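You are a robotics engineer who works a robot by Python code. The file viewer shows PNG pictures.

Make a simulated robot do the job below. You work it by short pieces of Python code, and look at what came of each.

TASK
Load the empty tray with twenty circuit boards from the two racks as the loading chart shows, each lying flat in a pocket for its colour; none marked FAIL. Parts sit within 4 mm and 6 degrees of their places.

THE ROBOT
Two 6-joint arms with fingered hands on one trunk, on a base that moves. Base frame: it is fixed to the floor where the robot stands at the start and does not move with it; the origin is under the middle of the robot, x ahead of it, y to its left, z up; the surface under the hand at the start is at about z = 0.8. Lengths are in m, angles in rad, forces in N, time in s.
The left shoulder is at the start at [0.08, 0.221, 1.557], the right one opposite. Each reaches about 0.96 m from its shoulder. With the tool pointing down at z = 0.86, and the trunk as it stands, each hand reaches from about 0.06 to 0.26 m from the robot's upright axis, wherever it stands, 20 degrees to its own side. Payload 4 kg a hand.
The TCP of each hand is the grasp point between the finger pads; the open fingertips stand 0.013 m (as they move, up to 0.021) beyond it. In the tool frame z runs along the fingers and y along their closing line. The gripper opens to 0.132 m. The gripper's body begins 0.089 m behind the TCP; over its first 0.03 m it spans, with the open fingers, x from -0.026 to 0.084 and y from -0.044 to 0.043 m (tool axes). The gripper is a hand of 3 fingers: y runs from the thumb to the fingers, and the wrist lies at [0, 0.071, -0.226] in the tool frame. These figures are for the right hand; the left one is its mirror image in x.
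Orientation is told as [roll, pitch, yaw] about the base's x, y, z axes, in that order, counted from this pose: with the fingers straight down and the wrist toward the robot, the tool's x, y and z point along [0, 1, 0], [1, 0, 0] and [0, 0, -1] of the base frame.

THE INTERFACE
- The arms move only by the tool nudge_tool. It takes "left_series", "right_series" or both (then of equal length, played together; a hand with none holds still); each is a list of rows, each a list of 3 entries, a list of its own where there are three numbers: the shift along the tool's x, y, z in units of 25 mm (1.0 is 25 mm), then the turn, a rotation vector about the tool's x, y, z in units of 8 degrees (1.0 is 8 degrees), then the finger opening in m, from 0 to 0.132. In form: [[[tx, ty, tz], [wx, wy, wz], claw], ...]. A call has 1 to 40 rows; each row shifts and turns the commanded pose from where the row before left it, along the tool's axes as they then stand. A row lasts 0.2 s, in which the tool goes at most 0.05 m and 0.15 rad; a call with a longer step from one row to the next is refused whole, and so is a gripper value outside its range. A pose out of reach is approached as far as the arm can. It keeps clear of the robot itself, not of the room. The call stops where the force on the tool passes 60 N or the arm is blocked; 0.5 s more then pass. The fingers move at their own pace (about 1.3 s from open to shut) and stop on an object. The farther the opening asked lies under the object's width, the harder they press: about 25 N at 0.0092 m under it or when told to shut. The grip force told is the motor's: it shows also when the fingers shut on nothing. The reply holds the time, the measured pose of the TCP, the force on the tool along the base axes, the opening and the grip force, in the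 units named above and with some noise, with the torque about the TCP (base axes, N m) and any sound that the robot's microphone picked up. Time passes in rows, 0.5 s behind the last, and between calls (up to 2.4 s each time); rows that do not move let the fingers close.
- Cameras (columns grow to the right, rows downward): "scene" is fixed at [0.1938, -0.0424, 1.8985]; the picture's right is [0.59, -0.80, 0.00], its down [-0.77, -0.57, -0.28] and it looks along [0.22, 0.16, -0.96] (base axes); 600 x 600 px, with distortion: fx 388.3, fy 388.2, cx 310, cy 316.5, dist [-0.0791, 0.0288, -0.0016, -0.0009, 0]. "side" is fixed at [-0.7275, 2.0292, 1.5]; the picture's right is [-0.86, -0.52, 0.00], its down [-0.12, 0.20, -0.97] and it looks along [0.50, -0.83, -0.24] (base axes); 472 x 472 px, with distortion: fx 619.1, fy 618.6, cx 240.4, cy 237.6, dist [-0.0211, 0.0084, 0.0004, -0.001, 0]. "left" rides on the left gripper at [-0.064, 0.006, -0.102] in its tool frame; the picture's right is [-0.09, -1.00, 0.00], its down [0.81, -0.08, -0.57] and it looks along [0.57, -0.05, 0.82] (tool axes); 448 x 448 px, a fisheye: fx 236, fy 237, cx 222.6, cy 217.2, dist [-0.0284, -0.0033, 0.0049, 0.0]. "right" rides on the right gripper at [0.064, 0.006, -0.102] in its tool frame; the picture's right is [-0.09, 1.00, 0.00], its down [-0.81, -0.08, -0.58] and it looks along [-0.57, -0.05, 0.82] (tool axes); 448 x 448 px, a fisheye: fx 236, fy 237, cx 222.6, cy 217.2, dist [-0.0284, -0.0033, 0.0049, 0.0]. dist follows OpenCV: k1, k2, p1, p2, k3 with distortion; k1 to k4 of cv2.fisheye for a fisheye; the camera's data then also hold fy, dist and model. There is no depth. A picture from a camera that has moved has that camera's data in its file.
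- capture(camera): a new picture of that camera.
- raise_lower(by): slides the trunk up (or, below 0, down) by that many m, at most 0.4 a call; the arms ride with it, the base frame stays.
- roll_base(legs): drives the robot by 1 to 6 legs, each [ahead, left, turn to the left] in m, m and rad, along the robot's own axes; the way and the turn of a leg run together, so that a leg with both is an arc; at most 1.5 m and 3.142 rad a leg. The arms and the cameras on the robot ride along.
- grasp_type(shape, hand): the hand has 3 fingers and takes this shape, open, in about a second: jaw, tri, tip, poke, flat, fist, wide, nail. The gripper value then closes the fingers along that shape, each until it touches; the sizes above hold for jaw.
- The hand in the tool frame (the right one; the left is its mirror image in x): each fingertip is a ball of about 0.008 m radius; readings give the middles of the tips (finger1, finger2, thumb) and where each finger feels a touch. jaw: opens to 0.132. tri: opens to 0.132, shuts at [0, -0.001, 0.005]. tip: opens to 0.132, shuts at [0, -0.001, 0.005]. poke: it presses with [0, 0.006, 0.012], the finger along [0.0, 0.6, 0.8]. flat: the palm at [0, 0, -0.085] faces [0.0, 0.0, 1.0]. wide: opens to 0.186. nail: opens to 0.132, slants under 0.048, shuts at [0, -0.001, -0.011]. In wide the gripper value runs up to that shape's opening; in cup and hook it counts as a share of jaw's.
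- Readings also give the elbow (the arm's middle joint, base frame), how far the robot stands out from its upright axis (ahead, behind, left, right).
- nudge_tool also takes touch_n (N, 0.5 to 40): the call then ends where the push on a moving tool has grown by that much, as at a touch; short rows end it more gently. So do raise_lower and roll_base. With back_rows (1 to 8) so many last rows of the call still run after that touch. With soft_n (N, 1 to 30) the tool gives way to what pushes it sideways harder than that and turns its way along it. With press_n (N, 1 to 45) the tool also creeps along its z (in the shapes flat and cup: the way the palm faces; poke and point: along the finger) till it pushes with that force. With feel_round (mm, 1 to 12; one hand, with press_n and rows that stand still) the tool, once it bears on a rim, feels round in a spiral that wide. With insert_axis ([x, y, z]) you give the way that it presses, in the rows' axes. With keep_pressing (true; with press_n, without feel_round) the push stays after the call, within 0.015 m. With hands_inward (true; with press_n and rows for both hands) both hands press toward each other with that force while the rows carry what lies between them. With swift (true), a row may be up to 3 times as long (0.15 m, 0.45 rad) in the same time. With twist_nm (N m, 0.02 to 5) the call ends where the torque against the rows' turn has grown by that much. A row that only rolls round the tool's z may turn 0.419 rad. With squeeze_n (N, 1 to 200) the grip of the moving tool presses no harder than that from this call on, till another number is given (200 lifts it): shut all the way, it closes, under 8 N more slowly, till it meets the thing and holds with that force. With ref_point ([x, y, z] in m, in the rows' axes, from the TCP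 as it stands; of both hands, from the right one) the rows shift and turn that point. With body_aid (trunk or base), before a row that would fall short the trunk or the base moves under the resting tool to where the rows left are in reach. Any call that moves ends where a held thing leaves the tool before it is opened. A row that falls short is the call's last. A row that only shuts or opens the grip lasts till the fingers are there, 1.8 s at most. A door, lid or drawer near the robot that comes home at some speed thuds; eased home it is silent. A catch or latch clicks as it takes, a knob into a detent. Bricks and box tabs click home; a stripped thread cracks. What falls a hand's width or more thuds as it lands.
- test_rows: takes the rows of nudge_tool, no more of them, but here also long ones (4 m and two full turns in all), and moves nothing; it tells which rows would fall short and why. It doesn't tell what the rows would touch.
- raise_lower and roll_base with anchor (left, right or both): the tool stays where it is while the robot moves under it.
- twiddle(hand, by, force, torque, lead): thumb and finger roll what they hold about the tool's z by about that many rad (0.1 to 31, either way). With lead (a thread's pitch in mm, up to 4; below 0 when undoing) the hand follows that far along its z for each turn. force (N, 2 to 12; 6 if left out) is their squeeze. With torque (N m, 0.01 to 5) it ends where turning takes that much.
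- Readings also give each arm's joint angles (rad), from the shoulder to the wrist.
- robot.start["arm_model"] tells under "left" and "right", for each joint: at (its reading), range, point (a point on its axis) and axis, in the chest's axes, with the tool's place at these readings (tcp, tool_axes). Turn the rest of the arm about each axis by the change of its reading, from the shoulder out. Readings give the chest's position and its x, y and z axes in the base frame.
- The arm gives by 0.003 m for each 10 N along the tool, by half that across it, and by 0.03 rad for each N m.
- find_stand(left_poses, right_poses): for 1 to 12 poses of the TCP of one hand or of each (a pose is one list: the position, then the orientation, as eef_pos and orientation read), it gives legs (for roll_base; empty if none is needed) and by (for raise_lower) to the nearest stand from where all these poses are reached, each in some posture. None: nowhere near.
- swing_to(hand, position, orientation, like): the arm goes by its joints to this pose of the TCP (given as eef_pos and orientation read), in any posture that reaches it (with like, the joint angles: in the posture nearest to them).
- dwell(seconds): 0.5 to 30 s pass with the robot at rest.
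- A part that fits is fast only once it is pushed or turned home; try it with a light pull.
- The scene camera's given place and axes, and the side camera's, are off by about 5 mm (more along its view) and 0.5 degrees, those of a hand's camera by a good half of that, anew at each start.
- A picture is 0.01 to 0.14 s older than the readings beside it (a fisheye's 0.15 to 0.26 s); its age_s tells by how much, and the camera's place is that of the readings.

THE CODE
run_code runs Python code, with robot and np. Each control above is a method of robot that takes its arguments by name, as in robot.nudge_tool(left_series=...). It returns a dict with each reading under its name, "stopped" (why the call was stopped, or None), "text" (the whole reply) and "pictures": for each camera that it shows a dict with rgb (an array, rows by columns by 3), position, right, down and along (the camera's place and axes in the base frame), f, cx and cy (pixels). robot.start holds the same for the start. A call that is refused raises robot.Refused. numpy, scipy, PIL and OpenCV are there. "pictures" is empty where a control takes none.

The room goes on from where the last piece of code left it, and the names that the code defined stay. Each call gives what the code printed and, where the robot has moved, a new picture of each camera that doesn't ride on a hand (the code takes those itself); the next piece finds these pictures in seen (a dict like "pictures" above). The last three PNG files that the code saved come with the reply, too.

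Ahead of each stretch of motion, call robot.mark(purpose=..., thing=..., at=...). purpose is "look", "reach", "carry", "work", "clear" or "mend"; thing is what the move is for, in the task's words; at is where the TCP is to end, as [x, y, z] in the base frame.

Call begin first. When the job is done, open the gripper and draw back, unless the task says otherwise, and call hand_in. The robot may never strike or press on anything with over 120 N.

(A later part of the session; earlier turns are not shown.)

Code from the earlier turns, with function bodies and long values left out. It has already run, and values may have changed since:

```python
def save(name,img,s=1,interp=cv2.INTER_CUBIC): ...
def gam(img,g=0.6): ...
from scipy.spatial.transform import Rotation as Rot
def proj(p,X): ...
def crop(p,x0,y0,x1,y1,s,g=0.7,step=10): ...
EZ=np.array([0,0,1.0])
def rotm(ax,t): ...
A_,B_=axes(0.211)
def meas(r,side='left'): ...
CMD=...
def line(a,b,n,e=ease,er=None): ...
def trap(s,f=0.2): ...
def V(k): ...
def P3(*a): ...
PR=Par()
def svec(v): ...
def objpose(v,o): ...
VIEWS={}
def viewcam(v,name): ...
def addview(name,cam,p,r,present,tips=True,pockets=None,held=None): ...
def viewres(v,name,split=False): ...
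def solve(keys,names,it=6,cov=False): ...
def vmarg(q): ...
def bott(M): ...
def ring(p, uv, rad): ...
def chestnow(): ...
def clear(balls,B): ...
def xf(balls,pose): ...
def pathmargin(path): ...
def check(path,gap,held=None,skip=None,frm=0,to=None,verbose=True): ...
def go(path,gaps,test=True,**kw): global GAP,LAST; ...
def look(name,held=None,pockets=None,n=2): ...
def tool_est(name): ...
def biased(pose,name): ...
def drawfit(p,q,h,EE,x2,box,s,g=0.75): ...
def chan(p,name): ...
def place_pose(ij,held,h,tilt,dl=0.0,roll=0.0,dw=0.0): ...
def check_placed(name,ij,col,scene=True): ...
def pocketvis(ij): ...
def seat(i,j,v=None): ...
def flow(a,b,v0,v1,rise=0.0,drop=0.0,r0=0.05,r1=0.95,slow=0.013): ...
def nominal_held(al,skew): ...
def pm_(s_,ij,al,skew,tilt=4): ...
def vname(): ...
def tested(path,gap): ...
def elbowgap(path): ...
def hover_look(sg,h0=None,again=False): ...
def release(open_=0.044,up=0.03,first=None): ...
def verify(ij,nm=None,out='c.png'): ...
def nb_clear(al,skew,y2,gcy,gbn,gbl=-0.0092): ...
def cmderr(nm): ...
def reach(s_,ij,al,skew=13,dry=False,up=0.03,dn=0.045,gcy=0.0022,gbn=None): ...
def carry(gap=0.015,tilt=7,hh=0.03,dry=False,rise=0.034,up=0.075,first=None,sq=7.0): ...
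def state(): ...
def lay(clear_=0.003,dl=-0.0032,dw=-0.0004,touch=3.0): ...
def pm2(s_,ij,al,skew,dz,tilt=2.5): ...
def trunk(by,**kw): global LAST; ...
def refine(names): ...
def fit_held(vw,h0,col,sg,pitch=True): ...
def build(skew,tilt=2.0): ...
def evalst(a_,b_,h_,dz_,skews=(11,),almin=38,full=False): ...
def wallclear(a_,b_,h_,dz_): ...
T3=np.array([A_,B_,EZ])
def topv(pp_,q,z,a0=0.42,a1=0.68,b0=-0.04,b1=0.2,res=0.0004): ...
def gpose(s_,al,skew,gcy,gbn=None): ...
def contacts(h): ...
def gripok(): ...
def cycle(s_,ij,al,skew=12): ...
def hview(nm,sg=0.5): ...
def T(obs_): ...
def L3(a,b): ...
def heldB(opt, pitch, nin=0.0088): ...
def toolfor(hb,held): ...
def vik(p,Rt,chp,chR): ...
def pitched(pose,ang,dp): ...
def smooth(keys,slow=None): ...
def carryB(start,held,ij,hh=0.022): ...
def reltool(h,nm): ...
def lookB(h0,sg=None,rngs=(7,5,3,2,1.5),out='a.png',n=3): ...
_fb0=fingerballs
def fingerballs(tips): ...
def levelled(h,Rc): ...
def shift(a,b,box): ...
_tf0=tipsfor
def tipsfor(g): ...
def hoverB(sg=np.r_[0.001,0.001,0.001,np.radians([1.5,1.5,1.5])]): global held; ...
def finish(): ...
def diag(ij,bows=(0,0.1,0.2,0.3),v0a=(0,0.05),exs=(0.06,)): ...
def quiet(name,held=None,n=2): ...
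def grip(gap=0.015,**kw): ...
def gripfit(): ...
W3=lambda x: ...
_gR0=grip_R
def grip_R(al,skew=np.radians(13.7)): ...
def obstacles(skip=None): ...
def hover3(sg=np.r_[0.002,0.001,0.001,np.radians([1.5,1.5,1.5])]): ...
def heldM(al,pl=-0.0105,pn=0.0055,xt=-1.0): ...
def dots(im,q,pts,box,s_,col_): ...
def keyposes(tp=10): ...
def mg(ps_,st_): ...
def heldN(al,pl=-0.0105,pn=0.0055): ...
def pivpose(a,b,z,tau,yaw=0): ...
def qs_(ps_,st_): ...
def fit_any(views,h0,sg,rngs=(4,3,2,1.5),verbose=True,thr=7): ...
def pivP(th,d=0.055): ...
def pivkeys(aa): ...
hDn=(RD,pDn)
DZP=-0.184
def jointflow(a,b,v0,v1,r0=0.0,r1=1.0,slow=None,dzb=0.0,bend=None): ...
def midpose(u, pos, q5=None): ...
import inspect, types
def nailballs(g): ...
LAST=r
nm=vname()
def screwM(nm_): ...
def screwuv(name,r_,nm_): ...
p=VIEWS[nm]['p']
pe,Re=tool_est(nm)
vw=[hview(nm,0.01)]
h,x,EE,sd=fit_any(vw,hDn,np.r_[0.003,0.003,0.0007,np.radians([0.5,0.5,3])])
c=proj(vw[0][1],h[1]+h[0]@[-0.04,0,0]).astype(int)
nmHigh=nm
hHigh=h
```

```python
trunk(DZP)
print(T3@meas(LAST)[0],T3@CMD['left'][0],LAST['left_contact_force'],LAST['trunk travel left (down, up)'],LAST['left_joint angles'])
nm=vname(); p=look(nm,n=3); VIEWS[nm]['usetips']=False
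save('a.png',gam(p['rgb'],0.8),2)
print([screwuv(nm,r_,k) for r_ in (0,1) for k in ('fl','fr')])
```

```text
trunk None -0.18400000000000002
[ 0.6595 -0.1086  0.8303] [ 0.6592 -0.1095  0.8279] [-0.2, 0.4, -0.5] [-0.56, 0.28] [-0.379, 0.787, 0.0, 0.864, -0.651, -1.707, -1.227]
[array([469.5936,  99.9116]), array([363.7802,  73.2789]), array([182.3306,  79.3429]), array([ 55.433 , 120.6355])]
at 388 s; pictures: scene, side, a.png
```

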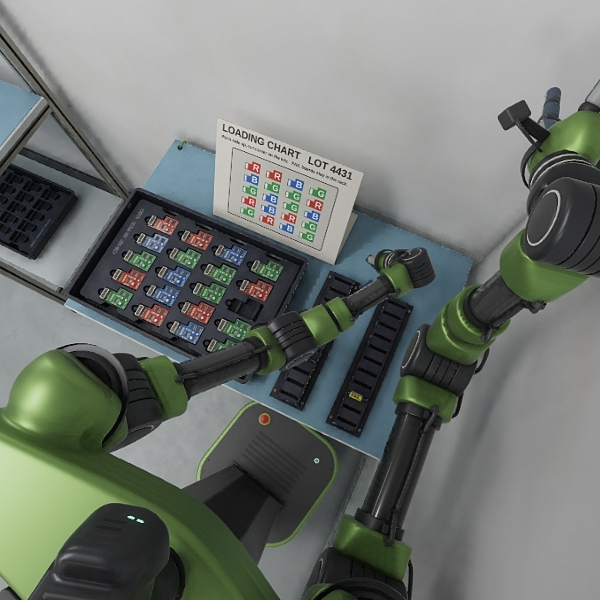

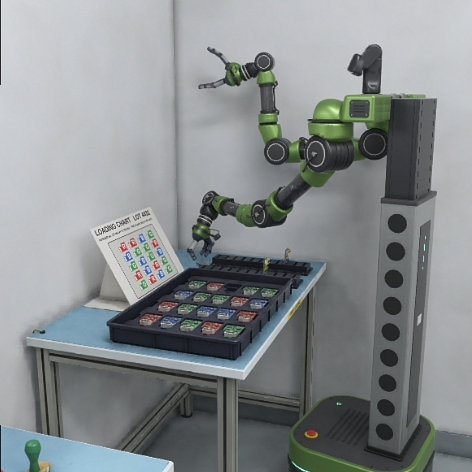

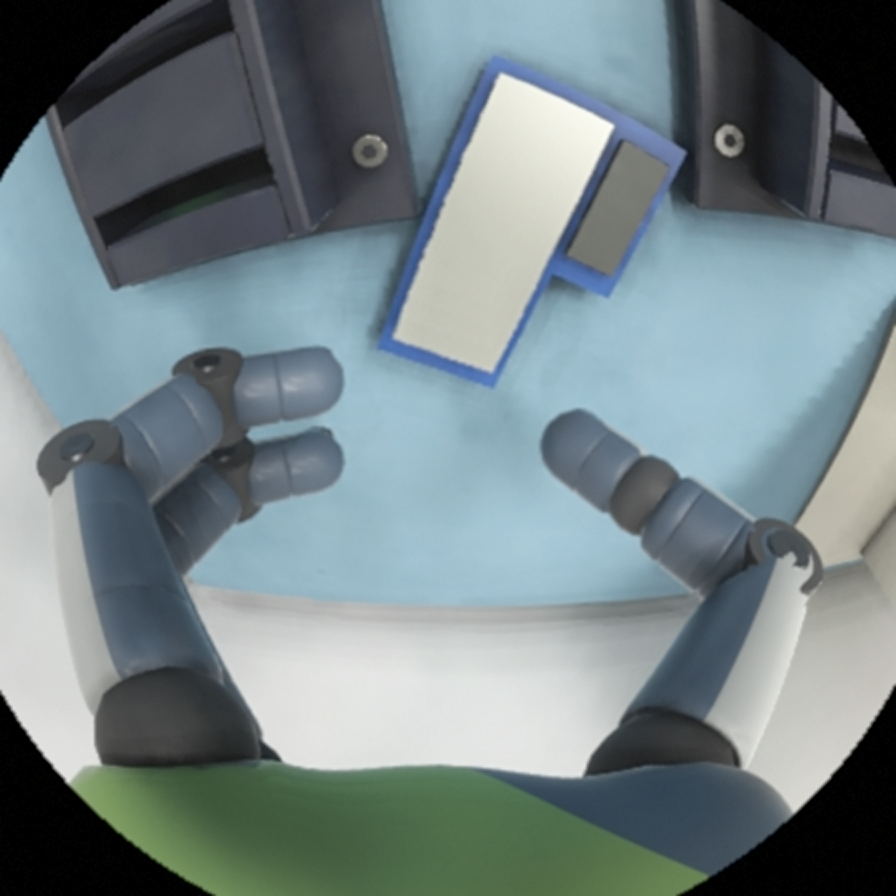

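```python
for r_,k,uv in ((1,'fl',(185,75.5)),(0,'fr',(364.5,70))):
    chan(p,'w'); u=ring(p,uv,12); print(r_,k,screwuv(nm,r_,k),u); VIEWS[nm]['Pt'].append((('rack',r_),screwM(k),u))
solve(['v_'+nm],[nm],4); pe,Re=tool_est(nm); print((pe-CMD['left'][0])*1000,Rot.from_matrix(Re@CMD['left'][1].T).as_rotvec()*1000,viewres(PR.v,nm))
vw=[hview(nm,0.01)]
h,x,EE,sd=fit_any(vw,hHigh,np.r_[0.003,0.003,0.002,np.radians([1.5,1.5,3])],rngs=(6,4,3,2))
print(T3@h[1],T3@h[0]); nmLow=nm; hLow=h
c=proj(vw[0][1],h[1]+h[0]@[-0.035,-0.005,0]).astype(int)
save('a.png',drawfit(p,vw[0][1],h,EE[0],x[6:8],np.r_[c-95,c+95],5))
h2,x,EE,sd=fit_any([hview(nmHigh,0.3),hview(nm,0.01)],hHigh,np.r_[0.003,0.003,0.002,np.radians([1.5,1.5,3])],rngs=(6,4,3,2)); print(T3@h2[1],T3@h2[0])
for hh in (h,h2): print([ (hh[1]+hh[0]@np.array(v)/1000)[2].round(4) for v in ([-2.3,15.6,11.6],[-2.3,-15.6,11.6],[-16.1,0,11.6],[-83,17.7,0.8],[-83,-34.4,0.8])])
```

```text
1 fl [182.3306  79.3429] [185.0194  74.8296]
0 fr [363.7802  73.2789] [363.8005  69.8991]
[1.7766 1.1468 4.2649] [ 1.1516 -2.0835  1.8954] [-0.362   0.8341  0.3313 -0.2589]
  shift mm [-0.5  0.6  2.3] +- [0.1 0.1 0.3] rot [-0.8 -1.1  0.1] +- [0.8 0.6 0.2] n [83] cost 0.15 [ 0. -0.]
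[ 0.6603 -0.1124  0.8144] [[ 0.8665 -0.4869  0.1103]
 [-0.4811 -0.8734 -0.076 ]
 [ 0.1333  0.0128 -0.991 ]]
  shift mm [-0.5  0.6  2.3] +- [0.1 0.1 0.3] rot [-1.2 -1.5  0. ] +- [0.8 0.6 0.2] n [56, 83] cost 0.26 [ 0.3  0.3 -0.  -0. ]
[ 0.6604 -0.1123  0.8144] [[ 0.8676 -0.4866  0.1022]
 [-0.4806 -0.8734 -0.0785]
 [ 0.1275  0.019  -0.9917]]
[np.float64(0.8028), np.float64(0.8024), np.float64(0.8008), np.float64(0.8028), np.float64(0.8021)]
[np.float64(0.8029), np.float64(0.8023), np.float64(0.8008), np.float64(0.8034), np.float64(0.8024)]
at 388 s; pictures: a.png
```

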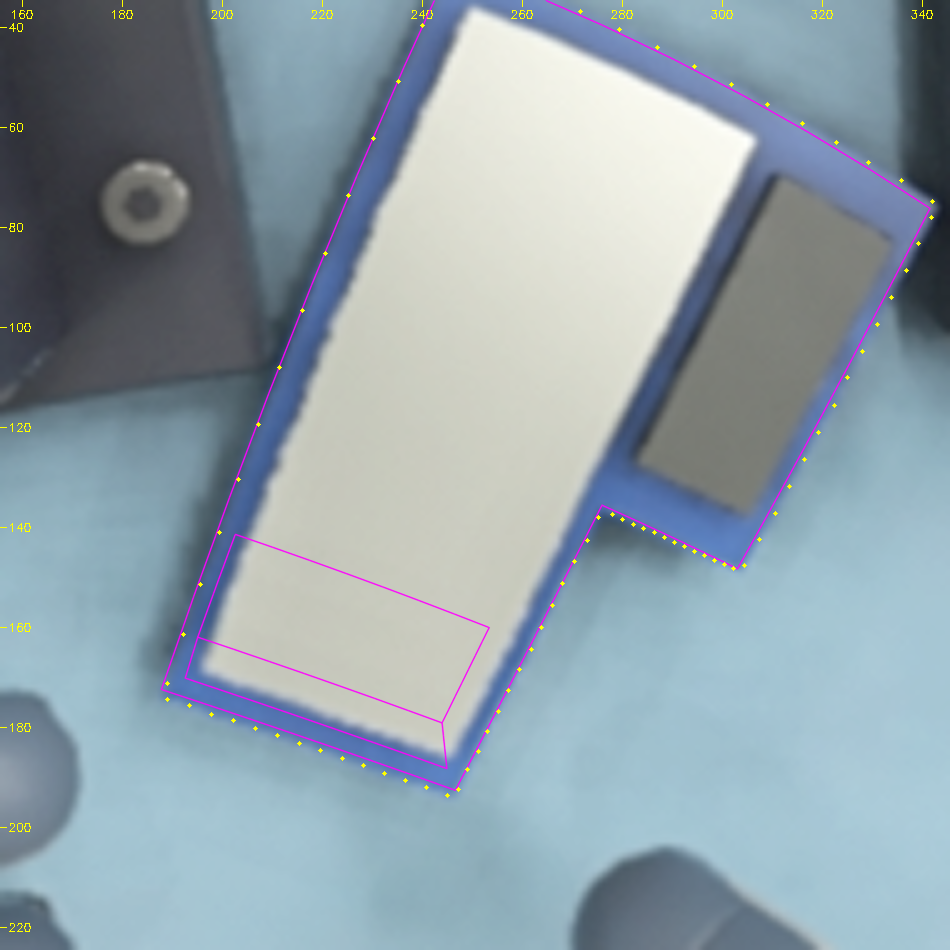

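```python
def lookS(n=3):
    nm=vname(); p=look(nm,n=n); VIEWS[nm]['usetips']=False; chan(p,'w'); PR.sg['v_'+nm][:]=[0.002]*3+[0.002]*3
    return nm,p
nm,p=lookS()
print(p.get('age_s'), T3@p['position'], T3@VIEWS[nmLow]['p']['position'])
for r_,k,uv in ((1,'fl',(185,75.5)),(0,'fr',(364.5,70))):
    u=ring(p,uv,12); print(r_,k,screwuv(nm,r_,k),u); VIEWS[nm]['Pt'].append((('rack',r_),screwM(k),u))
solve(['v_'+nm],[nm],4); pe,Re=tool_est(nm); print((pe-CMD['left'][0])*1000,Rot.from_matrix(Re@CMD['left'][1].T).as_rotvec()*1000,viewres(PR.v,nm))
vw=[hview(nm,0.01)]
h,x,EE,sd=fit_any(vw,hLow,np.r_[0.003,0.003,0.002,np.radians([1.5,1.5,3])],rngs=(6,4,3,2))
print(T3@h[1],T3@h[0]); nmLow=nm; hLow=h
print([ (h[1]+h[0]@np.array(v)/1000)[2].round(4) for v in ([-2.3,15.6,11.6],[-2.3,-15.6,11.6],[-16.1,0,11.6],[-83,17.7,0.8],[-83,-34.4,0.8])])
save('a.png',crop(p,80,150,380,290,3,0.8,20))
```

```text
0.201 [ 0.5813 -0.0881  0.9197] [ 0.5813 -0.0881  0.9197]
1 fl [182.3306  79.3429] [185.0059  74.8279]
0 fr [363.7802  73.2789] [363.7992  69.8991]
[1.8071 1.1522 4.3763] [ 1.1253 -1.982   2.2703] [-0.0538  0.5089  0.1618 -0.3726]
  shift mm [ 0.1 -0.   0. ] +- [0.1 0.1 0.3] rot [-0.3 -0.3 -0.1] +- [0.8 0.6 0.2] n [83] cost 0.14 [ 0. -0.]
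[ 0.6604 -0.1123  0.8144] [[ 0.8678 -0.4863  0.1022]
 [-0.4803 -0.8736 -0.0783]
 [ 0.1273  0.0188 -0.9917]]
[np.float64(0.8029), np.float64(0.8023), np.float64(0.8008), np.float64(0.8034), np.float64(0.8024)]
at 388 s; pictures: a.png
```

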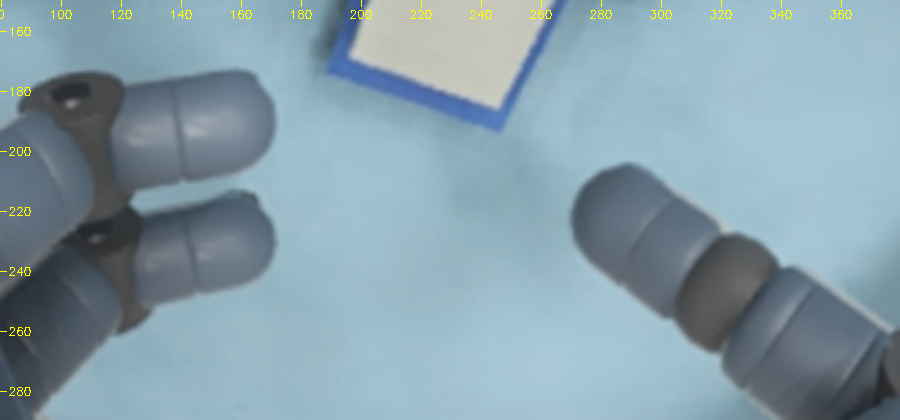

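```python
hG=(hDn[0],hLow[1].copy())
gT=toolfor(hG,heldN(-91,pn=0.0037)); gC=biased(gT,nmLow)
print(T3@gT[0],T3@gC[0],T3@CMD['left'][0],np.degrees(Rot.from_matrix(gC[1]@CMD['left'][1].T).as_rotvec()))
tp=np.array(LAST['left_fingertips'])@gT[1].T+gT[0]; print('tips z',tp[:,2]-0.008,'in board',((tp-hLow[1])@hLow[0]*1000).round(1))
c=CMD['left']; top=(gC[0]+EZ*0.004,gC[1])
path=line(c,top,7,lambda s:trap(s,0.2))+[(top[0]-EZ*0.001*k,top[1]) for k in range(1,10)]
print([round(float(p_[0][2]),4) for p_ in path]); print(tested(path,0.046), pathmargin(path)[0].min())
```

```text
[ 0.6591 -0.1098  0.7993] [ 0.6571 -0.1106  0.7949] [ 0.6592 -0.1095  0.8279] [-0.0645  0.1136 -0.1301]
tips z [0.8029 0.8048 0.801 ] in board [[ -8.5  30.8   3.1]
 [ 14.3  24.6   3.9]
 [-13.2 -32.3   3.1]]
[0.8261, 0.8212, 0.816, 0.8108, 0.8057, 0.8008, 0.7989, 0.7979, 0.7969, 0.7959, 0.7949, 0.7939, 0.7929, 0.7919, 0.7909, 0.7899]
(True, 'every row is in reach') 0.3281363289247883
at 388 s; pictures: scene, side
```

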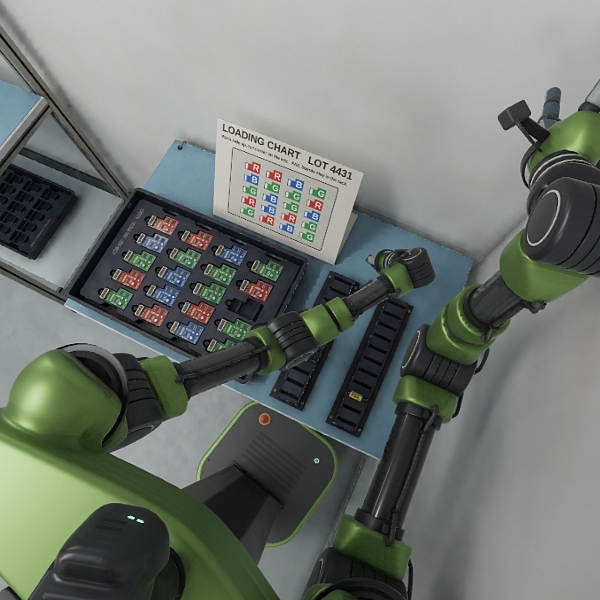

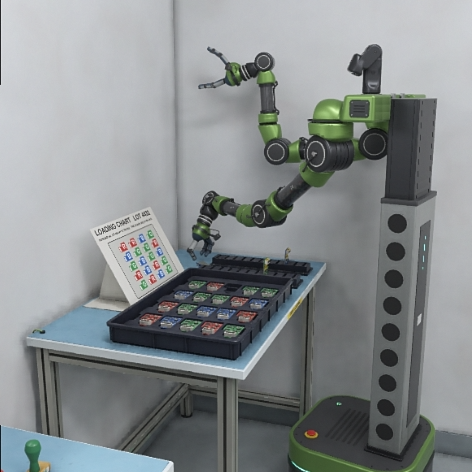

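```python
top=(gC[0]+EZ*0.007,gC[1])
path=line(c,top,7,lambda s:trap(s,0.2))+[(top[0]-EZ*0.001*k,top[1]) for k in range(1,12)]
r=go(path,0.046,touch_n=2)
print(T3@meas(r)[0],r['left_fingertips'],r.get('left_touch'))
nm,p=lookS(2)
save('a.png',gam(p['rgb'],0.8),2)
```

```text
t 391.0 stopped stopped in row 12 (left hand): the force on the tool changed by as much as was asked; the commanded pose now lies on the row's line, as far along as the tool got err mm [ 0.4  0.  10.6] mrad [ 2. -2.  2.] F [0.0, -0.1, 0.7] gap 0.0458 grip 0.0 ['left_touch: [-, -, [-0.0046, -0.032, -0.0017]]']
[ 0.6575 -0.1107  0.8015] [[-0.012, 0.0306, -0.0117], [0.0115, 0.0306, -0.0096], [0.0, -0.0315, -0.0121]] [None, None, [-0.0046, -0.032, -0.0017]]
at 391 s; pictures: scene, side, a.png
```

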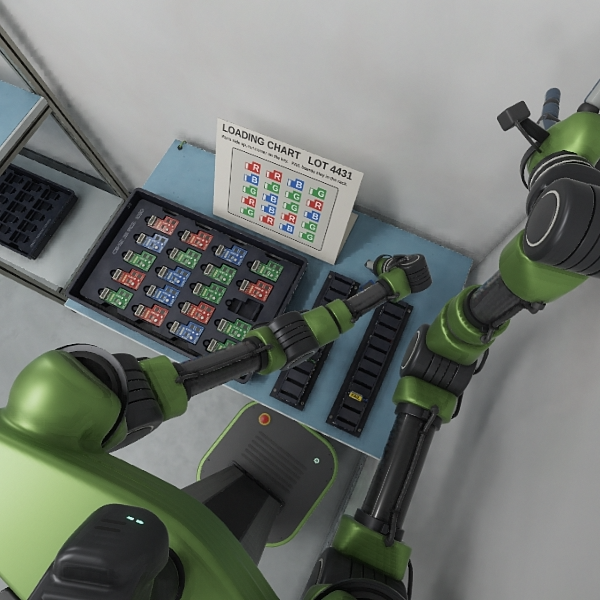

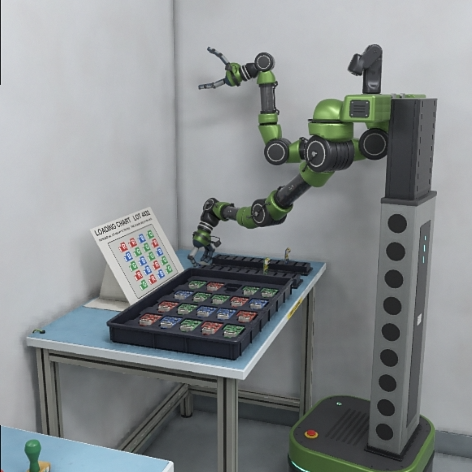

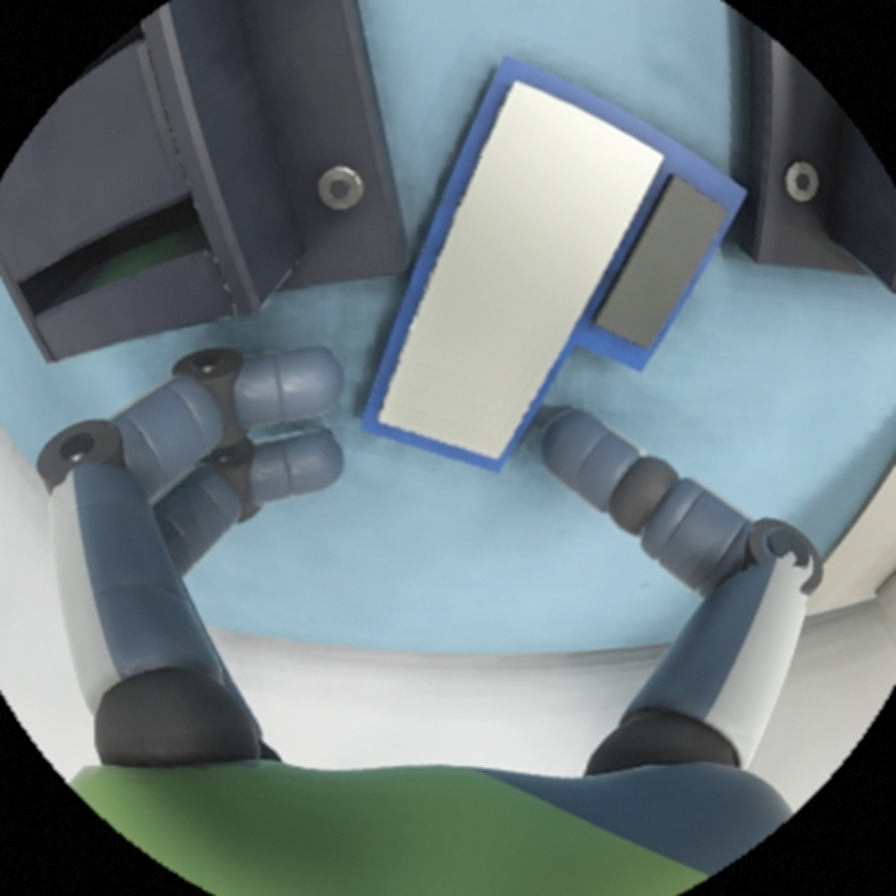

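```python
for k,v in VIEWS.items():
    rr=v['r']
    if rr and rr.get('left_shape')=='nail':
        print(k,rr['time'],rr['left_finger_gap'],rr['left_gripper_force'],rr['left_fingertips'],rr.get('left_touch'))
n_=0
for k,v in VIEWS.items():
    rr=v['r']
    if rr and rr.get('left_shape')=='tip' and rr.get('left_touch') and n_<8:
        n_+=1; print(k,rr['time'],rr['left_finger_gap'],rr['left_gripper_force'],rr['left_fingertips'],rr.get('left_touch'))
save('a.png',np.concatenate([crop(p,110,165,210,265,6,0.8,10),crop(p,235,165,335,265,6,0.8,10)],1))
```

```text
L85 292.9 0.0102 7.3 [[-0.0119, 0.011, -0.0109], [0.012, 0.0123, -0.0119], [0.0008, -0.0143, -0.0115]] [[-0.0125, 0.0047, -0.0126], [0.0132, 0.0057, -0.0129], [-0.0004, -0.0085, -0.0119]]
L86 292.9 0.0102 7.3 [[-0.0119, 0.011, -0.0109], [0.012, 0.0123, -0.0119], [0.0008, -0.0143, -0.0115]] [[-0.0125, 0.0047, -0.0126], [0.0132, 0.0057, -0.0129], [-0.0004, -0.0085, -0.0119]]
L87 294.6 0.0084 7.3 [[-0.0118, 0.0114, -0.0128], [0.0123, 0.0112, -0.0119], [0.0, -0.0153, -0.0117]] [[-0.0119, 0.0053, -0.0123], [0.0123, 0.0049, -0.0112], [0.0003, -0.0088, -0.0113]]
L88 295.4 0.0083 7.2 [[-0.0118, 0.0114, -0.0128], [0.0123, 0.0112, -0.0119], [-0.0001, -0.0139, -0.0109]] [[-0.0115, 0.005, -0.0123], [0.0119, 0.006, -0.0125], [0.0001, -0.0096, -0.011]]
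L89 297.9 0.0437 0.1 [[-0.0116, 0.0296, -0.012], [0.0114, 0.0301, -0.0114], [-0.0002, -0.0308, -0.0126]] None
L113 385.3 0.0458 0.0 [[-0.012, 0.0306, -0.0117], [0.0115, 0.0306, -0.0096], [0.0, -0.0315, -0.0121]] None
L114 388.1 0.0458 0.1 [[-0.012, 0.0306, -0.0117], [0.0115, 0.0306, -0.0096], [0.0, -0.0315, -0.0121]] None
L115 388.1 0.0458 0.1 [[-0.012, 0.0306, -0.0117], [0.0115, 0.0306, -0.0096], [0.0, -0.0315, -0.0121]] None
L116 391.0 0.0458 0.0 [[-0.012, 0.0306, -0.0117], [0.0115, 0.0306, -0.0096], [0.0, -0.0315, -0.0121]] [None, None, [-0.0046, -0.032, -0.0017]]
L5 22.3 0.0246 6.7 [[-0.0112, 0.023, 0.0058], [0.0125, 0.0122, 0.003], [0.0001, -0.019, 0.0028]] [[-0.01, 0.0184, 0.0053], None, [-0.0006, -0.0119, 0.0029]]
L6 28.2 0.0237 2.5 [[-0.0116, 0.0223, 0.005], [0.0116, 0.0188, 0.0058], [0.0002, -0.0192, 0.0043]] [[-0.0099, 0.0165, 0.0054], None, [-0.0018, -0.0139, 0.0037]]
L7 29.8 0.0209 9.0 [[-0.0119, 0.0226, 0.0066], [0.0115, 0.0118, 0.0032], [-0.0006, -0.0184, 0.0045]] [[-0.01, 0.0178, 0.006], None, [-0.0015, -0.0124, 0.0032]]
L8 31.9 0.0209 9.7 [[-0.0119, 0.0226, 0.0066], [0.0115, 0.0118, 0.0032], [-0.0006, -0.0184, 0.0045]] [[-0.0107, 0.0171, 0.0049], None, [-0.001, -0.0131, 0.0051]]
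L12 41.6 0.0243 20.2 [[-0.0123, 0.0248, 0.0051], [0.0121, 0.003, -0.001], [0.0008, -0.0163, 0.0017]] [[-0.0113, 0.0193, 0.0059], None, [-0.0011, -0.0098, 0.0016]]
L13 47.6 0.021 8.4 [[-0.0122, 0.0233, 0.0057], [0.0115, 0.0108, 0.0029], [-0.0002, -0.019, 0.0044]] [[-0.0097, 0.0181, 0.0046], None, [-0.0009, -0.0116, 0.0038]]
L14 49.0 0.021 9.1 [[-0.0122, 0.0233, 0.0057], [0.0115, 0.0108, 0.0029], [-0.0002, -0.019, 0.0044]] [[-0.0106, 0.0184, 0.0046], None, [-0.0022, -0.0145, 0.0057]]
L17 58.4 0.0252 11.7 [[-0.0126, 0.0243, 0.0046], [0.0124, 0.0082, 0.0016], [0.0006, -0.0181, 0.0019]] [[-0.0113, 0.0182, 0.0052], None, [-0.0009, -0.0113, 0.003]]
at 391 s; pictures: a.png
```

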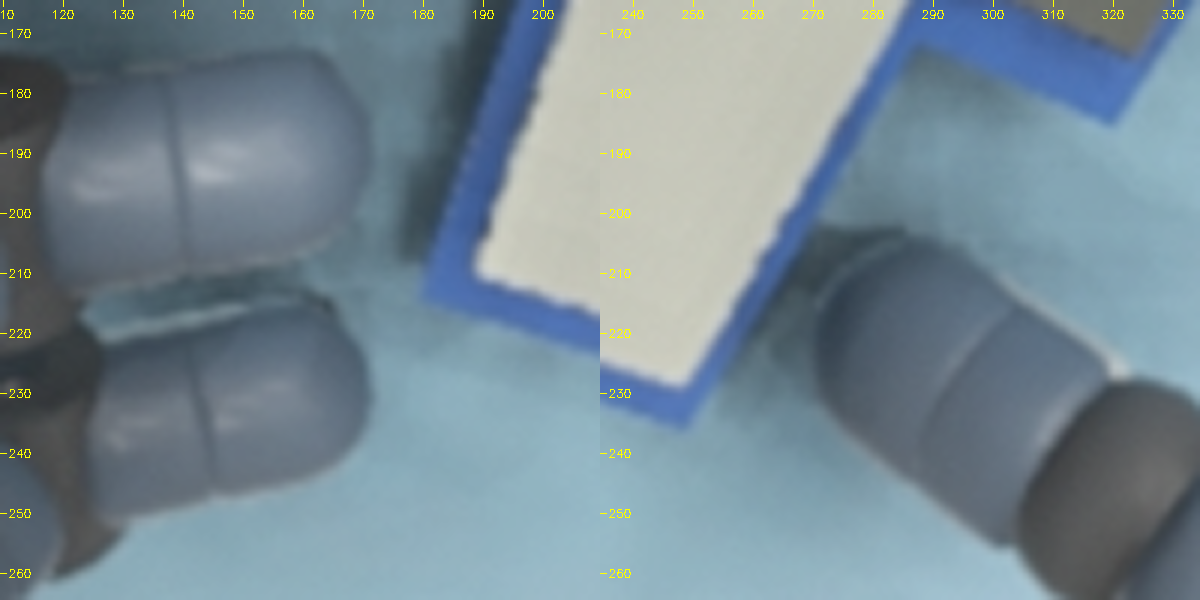

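```python
for r_,k,uv in ((1,'fl',(170,94)),(0,'fr',(401,90))):
    u=ring(p,uv,15); print(r_,k,screwuv(nm,r_,k),u); VIEWS[nm]['Pt'].append((('rack',r_),screwM(k),u))
solve(['v_'+nm],[nm],4); pe,Re=tool_est(nm); print((pe-CMD['left'][0])*1000,Rot.from_matrix(Re@CMD['left'][1].T).as_rotvec()*1000,viewres(PR.v,nm))
nmT=nm
h,x,EE,sd=fit_any([hview(nm,0.01)],hLow,np.r_[0.003,0.003,0.002,np.radians([1.5,1.5,3])],rngs=(6,4,3,2))
print(T3@h[1],(T3@h[0]).round(3).tolist()); hT=h
tp=np.array(LAST['left_fingertips'])@Re.T+pe; print('tips z',tp[:,2],'in board',((tp-h[1])@h[0]*1000).round(1).tolist(),'touch z',(Re@np.array(LAST['left_touch'][2])+pe)[2],PR.v['rth'])
print([ (h[1]+h[0]@np.array(v)/1000)[2].round(4) for v in ([-2.3,15.6,11.6],[-2.3,-15.6,11.6],[-16.1,0,11.6],[-83,17.7,0.8],[-83,-34.4,0.8])])
GCT=np.array([-0.006,0,0.0048])
def heldT(al,pl=-0.0095,pn=0.0055,sk=15.5):
    Rg=_gR0(np.radians(al),np.radians(sk)); return Rg.T,GCT-Rg.T@np.array([pl,0,pn])
def tipballs(g):
    b=list(_fb0(_tf0(g)))
    for y in (-0.018,0,0.018):
        for z in (-0.105,-0.125): b.append([0,y,z,0.028])
    b+=[[-0.071,0.006,-0.111,0.017],[-0.05,0.006,-0.118,0.008],[0.034,0.02,-0.14,0.018],[0,0.025,-0.16,0.035],[0,0.05,-0.195,0.04],[0,0.071,-0.226,0.055]]
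    return np.array(b)
B=obstacles()
for al in (-91,-94,-96,-99):
    g=toolfor(hG,heldT(al,pn=0.0037)); tp=np.array([[-0.0129,0.0294,0.0047],[0.0124,0.0305,0.0058],[-0.0003,-0.031,0.0043]])@g[1].T+g[0]
    print(al,(T3@g[1])[:,2].round(3),pathmargin([g,(g[0]+EZ*0.07,g[1])])[0].round(2),tp[:,2].round(4),sorted([(round(float(v)*1000,1),k) for k,v in clear(xf(tipballs(0.046),g),B).items()])[:3])
```

```text
1 fl [168.6085  96.0204] [170.4276  93.1506]
0 fr [398.3906  91.8624] [400.1527  90.4083]
[2.1175 0.7545 0.2232] [-0.1506 -1.9072  2.1159] [ 0.063   0.4185  0.0605 -0.416 ]
  shift mm [-0.  -0.1  0.2] +- [0.1 0.1 0.2] rot [-0.  -0.1 -0.1] +- [0.5 0.4 0.2] n [84] cost 0.19 [ 0. -0.]
[ 0.6605 -0.1123  0.8141] [[0.869, -0.485, 0.1], [-0.479, -0.874, -0.078], [0.125, 0.02, -0.992]]
tips z [0.8132 0.8152 0.8115] in board [[-7.4, 31.1, 0.6], [15.4, 25.0, 1.3], [-12.2, -31.9, 0.5]] touch z 0.800422477266307 [0.009]
[np.float64(0.8027), np.float64(0.802), np.float64(0.8006), np.float64(0.8033), np.float64(0.8023)]
-91 [ 0.155 -0.085 -0.984] [0.35 0.19] [0.8095 0.8128 0.8092] [(-1.7, 'table'), (7.3, 'fallen'), (14.8, 'rack')]
-94 [ 0.2   -0.11  -0.974] [0.35 0.2 ] [0.8096 0.8141 0.8091] [(-1.9, 'table'), (7.3, 'fallen'), (13.2, 'rack')]
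-96 [ 0.23  -0.127 -0.965] [0.36 0.21] [0.8096 0.815  0.809 ] [(-2.0, 'table'), (7.3, 'fallen'), (12.2, 'rack')]
-99 [ 0.274 -0.151 -0.95 ] [0.38 0.23] [0.8097 0.8163 0.8088] [(-2.1, 'table'), (7.2, 'fallen'), (10.6, 'rack')]
at 391 s; pictures: none, as the robot has not moved
```

```python
hG=(hDn[0]@rotm([0,1,0],np.radians(0)),hT[1].copy())
# use the measured pitch, level roll
lh=hT[0][:,0]; wv=np.cross(-EZ,lh); wv/=np.linalg.norm(wv); hG=(np.array([lh,wv,np.cross(lh,wv)]).T,hT[1].copy())
print(np.degrees(Rot.from_matrix(hT[0].T@hG[0]).as_rotvec()))
AL0=-86
gT=toolfor(hG,heldT(AL0,pl=-0.0098,pn=0.004)); 
CMDT=CMD['left']; gC=biased(gT,nmT); print(T3@gT[0],T3@gC[0],(T3@gT[1])[:,2])
upT=(np.r_[gC[0][:2],0.875],gC[1])
c=CMD['left']; path=smooth([c,(c[0]+EZ*0.02,c[1]),upT],slow=lambda d:np.interp(d,[0,0.02,0.06],[0.01,0.018,0.03]))
check(path,0.046,frm=2); print(tested(path,0.046))
B=obstacles(); print(sorted([(round(float(v)*1000,1),k) for k,v in clear(xf(tipballs(0.132),upT),B).items()])[:3])
```

```text
[ 1.1279  0.     -0.    ]
[ 0.658  -0.1091  0.8141] [ 0.6558 -0.1094  0.8138] [ 0.0488 -0.0269 -0.9984]
rows 6 margin 0.20 hand [('fallen', 9.0), ('rack', 13.5), ('table', 15.4)] board [] arm [('(0, 7)', 119.4)] right arm 0.124
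(True, 'every row is in reach')
[(31.1, 'rack'), (58.7, 'table'), (63.3, 'fallen')]
at 391 s; pictures: scene, side
```

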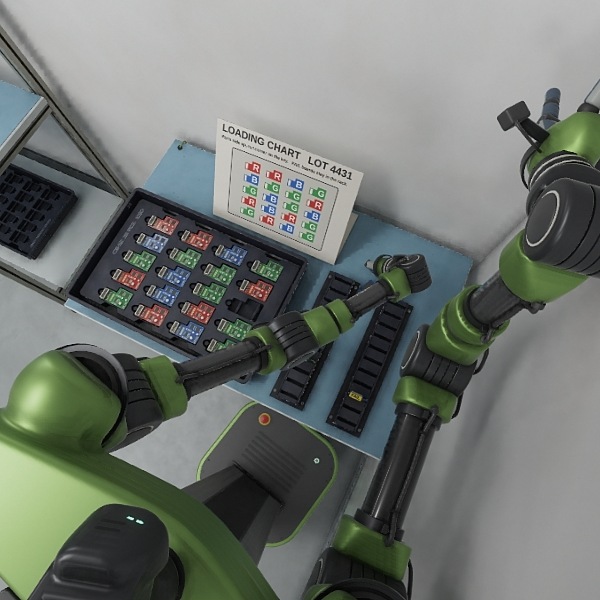

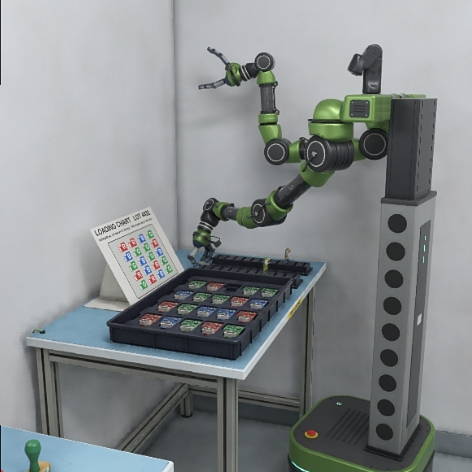

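```python
SKT=np.radians(16.0)
def pivposeT(a,b,z,tau,yaw=0):
    t=np.radians(tau); zt=W3([0,-np.sin(t),-np.cos(t)]); x0=W3([0,-np.cos(t),np.sin(t)]); y=-np.cos(SKT)*A_+np.sin(SKT)*x0
    Rt=rotm(EZ,np.radians(yaw))@np.array([np.cross(y,zt),y,zt]).T; return W3([a,b,z])-Rt@GCT,Rt
cp_,cR=chestnow(); print(cp_,LAST['trunk travel left (down, up)'])
def mgdz(poses,up):
    q=vik(np.array([p_[0] for p_ in poses]),np.array([p_[1] for p_ in poses]),cp_+EZ*up,cR); return vmarg(q),q
B=[b for b in obstacles() if b[0]!='fallen']
f=lambda o:[(k,round(float(d)*1000,1)) for k,d in sorted(o.items(),key=lambda x:x[1])[:3]]
for aa in (0.39,0.43):
  for th,ta in ((90,70),(105,63),(120,56),(135,49),(148,42),(158,36),(165,35),(165,30)):
    ps=pivposeT(aa,*pivP(th),ta); al=th-90-ta
    print(aa,th,ta,'alpha',al,'pinch',np.round(pivP(th),4),[round(float(mgdz([ps],u)[0][0]),2) for u in (0.184,0.23,0.25,0.275)],mgdz([ps],0.275)[1][0].round(2),f(clear(xf(tipballs(0.026),ps),B)))
for al in (20,30,40,50):
  for tl in (3,10):
    ps=place_pose((2,3),heldT(al,sk=16),0.004,np.radians(tl))
    print('place',al,tl,[round(float(mgdz([ps],u)[0][0]),2) for u in (0.184,0.23,0.25,0.275)],f(clear(xf(tipballs(0.026),ps),B)))
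```

```text
[-0.0431 -0.007   1.3089] [-0.561, 0.279]
0.39 90 70 alpha -70 pinch [0.1097 0.915 ] [-0.07, 0.07, 0.13, 0.22] [ 0.65 -0.14  0.    1.23  1.29 -1.11  2.78] [('conn', 42.7), ('insert', 43.8), ('rimR', 46.4)]
0.39 105 63 alpha -48 pinch [0.1243 0.9157] [-0.1, 0.03, 0.09, 0.17] [ 0.65 -0.18  0.    1.36  1.16 -1.08  2.83] [('rimR', 46.5), ('rim', 46.9), ('conn', 56.6)]
0.39 120 56 alpha -26 pinch [0.1385 0.9125] [-0.11, 0.0, 0.06, 0.13] [ 0.64 -0.2   0.    1.44  1.04 -1.04  2.87] [('rimR', 43.7), ('rim', 43.9), ('insert', 67.9)]
0.39 135 49 alpha -4 pinch [0.1515 0.9058] [-0.12, -0.01, 0.04, 0.11] [ 0.62 -0.23  0.    1.51  0.93 -0.99  2.9 ] [('rim', 38.6), ('rimR', 39.6), ('insert', 61.2)]
0.39 148 42 alpha 16 pinch [0.1609 0.8975] [-0.14, -0.04, 0.0, 0.07] [ 0.57 -0.25  0.    1.56  0.81 -0.92  2.94] [('rim', 34.3), ('rimR', 36.4), ('insert', 52.8)]
0.39 158 36 alpha 32 pinch [0.1668 0.8897] [-0.18, -0.09, -0.04, 0.01] [ 0.52 -0.27  0.    1.59  0.69 -0.85  2.99] [('rim', 31.4), ('rimR', 34.4), ('insert', 45.0)]
0.39 165 35 alpha 40 pinch [0.1701 0.8837] [-0.17, -0.08, -0.04, 0.02] [ 0.52 -0.26  0.    1.57  0.68 -0.84  2.98] [('rim', 29.7), ('rimR', 31.0), ('insert', 39.0)]
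0.39 165 30 alpha 45 pinch [0.1701 0.8837] [-0.23, -0.16, -0.12, -0.07] [ 0.45 -0.28  0.    1.62  0.55 -0.79  3.08] [('rim', 27.8), ('rimR', 29.0), ('insert', 38.9)]
0.43 90 70 alpha -70 pinch [0.1097 0.915 ] [-0.11, 0.04, 0.11, 0.2] [ 0.59 -0.04  0.    1.13  1.3  -1.06  2.8 ] [('insert', 43.8), ('rimR', 46.4), ('rim', 48.1)]
0.43 105 63 alpha -48 pinch [0.1243 0.9157] [-0.14, -0.01, 0.06, 0.14] [ 0.59 -0.08  0.    1.26  1.17 -1.03  2.86] [('rimR', 46.5), ('rim', 46.9), ('insert', 60.4)]
0.43 120 56 alpha -26 pinch [0.1385 0.9125] [-0.16, -0.04, 0.02, 0.1] [ 0.59 -0.11  0.    1.35  1.04 -1.    2.91] [('rimR', 43.7), ('rim', 43.9), ('insert', 67.9)]
0.43 135 49 alpha -4 pinch [0.1515 0.9058] [-0.18, -0.06, -0.01, 0.06] [ 0.57 -0.13  0.    1.42  0.92 -0.95  2.94] [('rim', 38.6), ('rimR', 39.6), ('insert', 61.2)]
0.43 148 42 alpha 16 pinch [0.1609 0.8975] [-0.2, -0.1, -0.05, 0.02] [ 0.53 -0.15  0.    1.47  0.79 -0.89  2.99] [('rim', 34.3), ('rimR', 36.4), ('insert', 52.8)]
0.43 158 36 alpha 32 pinch [0.1668 0.8897] [-0.23, -0.14, -0.1, -0.04] [ 0.48 -0.17  0.    1.5   0.67 -0.84  3.04] [('rim', 31.5), ('rimR', 34.4), ('insert', 45.0)]
0.43 165 35 alpha 40 pinch [0.1701 0.8837] [-0.22, -0.13, -0.09, -0.03] [ 0.48 -0.16  0.    1.49  0.66 -0.82  3.03] [('rim', 29.7), ('rimR', 31.0), ('insert', 39.0)]
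0.43 165 30 alpha 45 pinch [0.1701 0.8837] [-0.28, -0.21, -0.17, -0.12] [ 0.42 -0.18  0.    1.53  0.52 -0.78  3.13] [('rim', 27.8), ('rimR', 29.0), ('insert', 38.9)]
place 20 3 [0.29, 0.46, 0.41, -1.25] [('insert', -22.3), ('conn', -8.0), ('table', 11.3)]
place 20 10 [0.26, 0.41, 0.48, 0.46] [('conn', -7.5), ('insert', -6.3), ('table', 27.3)]
place 30 3 [0.25, 0.39, 0.46, 0.56] [('conn', -3.8), ('insert', -2.6), ('table', 31.1)]
place 30 10 [0.23, 0.35, 0.41, 0.5] [('insert', -2.5), ('conn', 9.9), ('table', 31.1)]
place 40 3 [0.21, 0.33, 0.39, 0.48] [('insert', -2.5), ('conn', 10.8), ('table', 31.1)]
place 40 10 [0.18, 0.29, 0.35, 0.42] [('insert', -2.6), ('conn', 11.4), ('table', 31.0)]
place 50 3 [0.17, 0.27, 0.33, 0.4] [('insert', -2.6), ('conn', 11.6), ('table', 31.0)]
place 50 10 [0.12, 0.22, 0.26, 0.33] [('insert', -2.7), ('conn', 12.3), ('table', 30.9)]
at 391 s; pictures: none, as the robot has not moved
```

```python
upT=(np.r_[gC[0][:2],0.866],gC[1])
c=CMD['left']; path=smooth([c,(c[0]+EZ*0.02,c[1]),upT],slow=lambda d:np.interp(d,[0,0.02,0.06],[0.012,0.02,0.03]))
r=go(path,0.046)
r=robot.grasp_type(shape='tip',hand='left'); LAST=r; GAP=0.132; print(r['stopped'],r['left_shape'],r['left_finger_gap'],r['left_contact_force'])
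c=CMD['left']; hv=(gC[0]+EZ*0.018,gC[1])
path=[c]+line(c,hv,4,lambda s:trap(s,0.3))
r=go(path,0.046)
print(r['left_fingertips'],r.get('left_touch'))
nm,p=lookS(2); save('a.png',gam(p['rgb'],0.8),2)
print([screwuv(nm,r_,k) for r_,k in ((1,'fl'),(0,'fr'))])
```

```text
t 392.7 stopped None err mm [-0.2  1.1  0.3] mrad [-1.  2. -4.] F [-0.2, 0.3, -0.1] gap 0.0458 grip 0.0 []
None tip 0.1273 [-0.4, 0.7, -0.2]
t 397.3 stopped None err mm [ 0.1  1.2 -0.4] mrad [-1.  2. -4.] F [-0.1, -0.5, -0.3] gap 0.0459 grip 0.0 []
[[-0.0117, 0.0314, 0.0058], [0.012, 0.0309, 0.0052], [0.0, -0.0319, 0.0033]] None
[array([186.3611,  85.3491]), array([351.2261,  77.019 ])]
at 397 s; pictures: scene, side, a.png
```

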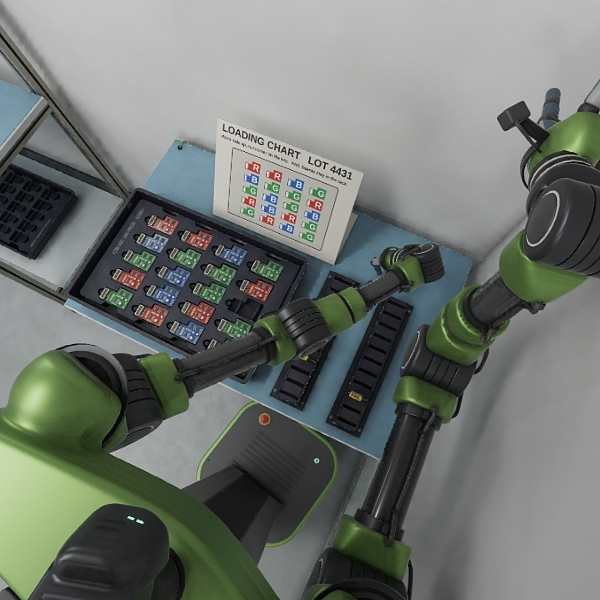

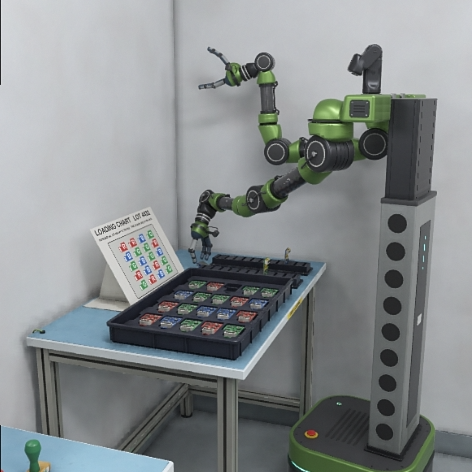

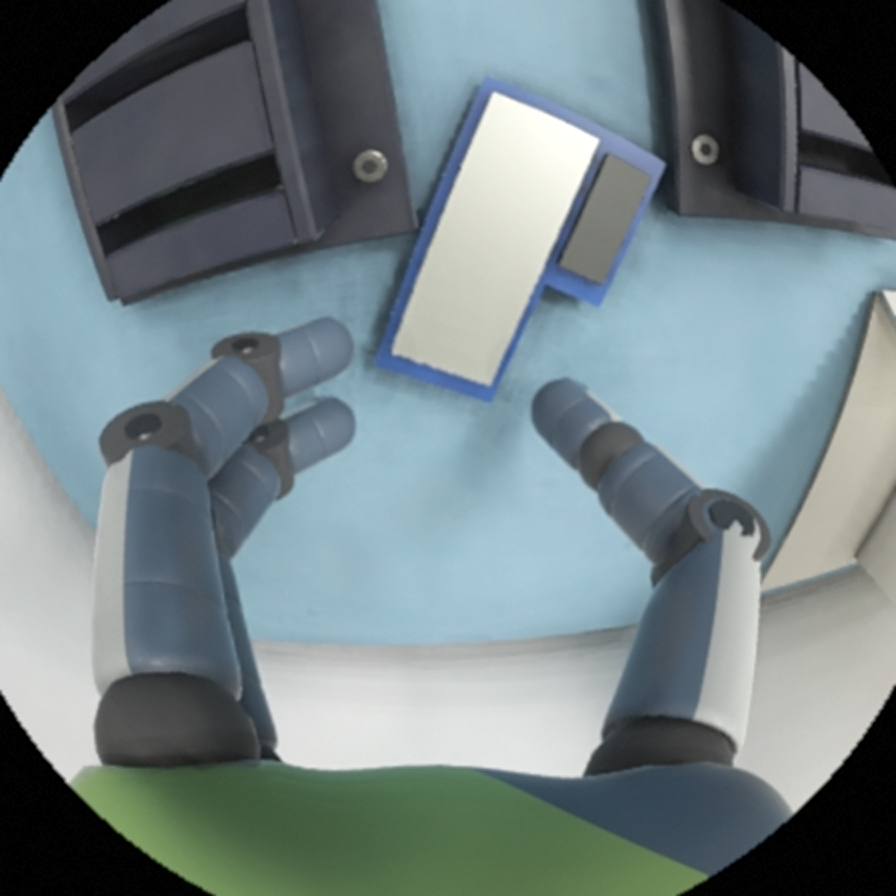

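```python
def regS(nm,uvs,rad=12):
    p=VIEWS[nm]['p']
    for (r_,k),uv in zip(((1,'fl'),(0,'fr')),uvs):
        u=ring(p,uv,rad); VIEWS[nm]['Pt'].append((('rack',r_),screwM(k),u))
    solve(['v_'+nm],[nm],4); pe,Re=tool_est(nm); print('vs cmd',(pe-CMD['left'][0])*1000,Rot.from_matrix(Re@CMD['left'][1].T).as_rotvec()*1000,viewres(PR.v,nm)); return pe,Re
pe,Re=regS(nm,((185,82.5),(352.5,74.5)),11)
h,x,EE,sd=fit_any([hview(nm,0.01)],hT,np.r_[0.003,0.003,0.002,np.radians([1.5,1.5,3])],rngs=(6,4,3,2)); print(T3@h[1])
hG=(hG[0],h[1].copy())
gT=toolfor(hG,heldT(AL0,pl=-0.0098,pn=0.004)); ctr=gT[0]+gT[1]@GCT
Rr=rotm(hG[0][:,0],np.radians(1.0))
for sgn in (1,-1):
    Rr=rotm(hG[0][:,0],sgn*np.radians(1.0)); g2=(ctr-Rr@gT[1]@GCT,Rr@gT[1]); tp=np.array(LAST['left_fingertips'])@g2[1].T+g2[0]
    print(sgn,(tp[:,2]-[0.008,0.008,0.009]).round(4),((tp-h[1])@h[0]*1000).round(1).tolist())
    if abs(tp[0,2]-0.008-tp[2,2]+0.009)<0.001: gT2=g2
gC=biased(gT2,nm); print(T3@gC[0],T3@CMD['left'][0])
```

```text
vs cmd [ 3.3458  1.2426 -0.8906] [-0.5416  0.8334 -1.013 ] [ 0.1373  0.5429 -0.0042 -0.4779]
  shift mm [ 0.2  0.1 -0.5] +- [0.1 0.1 0.4] rot [-0.3 -0.4 -0.1] +- [0.7 0.6 0.2] n [78] cost 0.13 [ 0. -0.]
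[ 0.6607 -0.1124  0.8146]
1 [0.8001 0.802  0.8023] [[-7.0, 31.6, 6.6], [15.7, 24.8, 7.1], [-12.4, -32.4, 1.0]]
-1 [0.8012 0.8029 0.8012] [[-7.0, 31.7, 5.5], [15.7, 24.9, 6.3], [-12.4, -32.5, 2.2]]
[ 0.6547 -0.1096  0.8154] [ 0.6558 -0.1094  0.8318]
at 397 s; pictures: none, as the robot has not moved
```

```python
c=CMD['left']; top=(gC[0]+EZ*0.003,gC[1])
path=line(c,top,4,lambda s:trap(s,0.25))+[(top[0]-EZ*0.001*k,top[1]) for k in range(1,10)]
r=go(path,0.046,touch_n=2)
print(T3@meas(r)[0],r['left_fingertips'],r.get('left_touch'))
nm,p=lookS(2); save('a.png',gam(p['rgb'],0.8),2)
uv0=[screwuv(nm,r_,k)+[0,-2] for r_,k in ((1,'fl'),(0,'fr'))]; pe,Re=regS(nm,uv0,13)
h,x,EE,sd=fit_any([hview(nm,0.01)],h,np.r_[0.003,0.003,0.002,np.radians([1.5,1.5,3])],rngs=(6,4,3,2)); print(T3@h[1])
tp=np.array(LAST['left_fingertips'])@Re.T+pe; print('tips z',tp[:,2],'in board',((tp-h[1])@h[0]*1000).round(1).tolist())
```

```text
t 399.7 stopped stopped in row 10 (left hand): the force on the tool changed by as much as was asked; the commanded pose now lies on the row's line, as far along as the tool got err mm [0.2 1.1 7.5] mrad [ 5.  4. -2.] F [-0.9, 0.1, 3.3] gap 0.0449 grip 0.1 ['left_touch: [-, -, [-0.005, -0.0355, 0.0138]]']
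[ 0.6552 -0.1086  0.8169] [[-0.0117, 0.0314, 0.0058], [0.012, 0.0309, 0.0052], [0.0, -0.0319, 0.0033]] [None, None, [-0.005, -0.0355, 0.0138]]
vs cmd [ 1.4184  0.5064 -1.177 ] [ 2.2678 -2.8953  1.4882] [ 0.0675  0.6645  0.0741 -0.9774]
  shift mm [-0.1 -0.1 -0.5] +- [0.1 0.1 0.3] rot [ 0.1  0.1 -0. ] +- [0.6 0.5 0.2] n [80] cost 0.12 [ 0. -0.]
[ 0.6606 -0.1122  0.8151]
tips z [0.8101 0.8118 0.8117] in board [[-8.5, 31.9, 4.8], [14.2, 25.2, 5.6], [-13.8, -32.2, 1.0]]
at 400 s; pictures: scene, side, a.png
```

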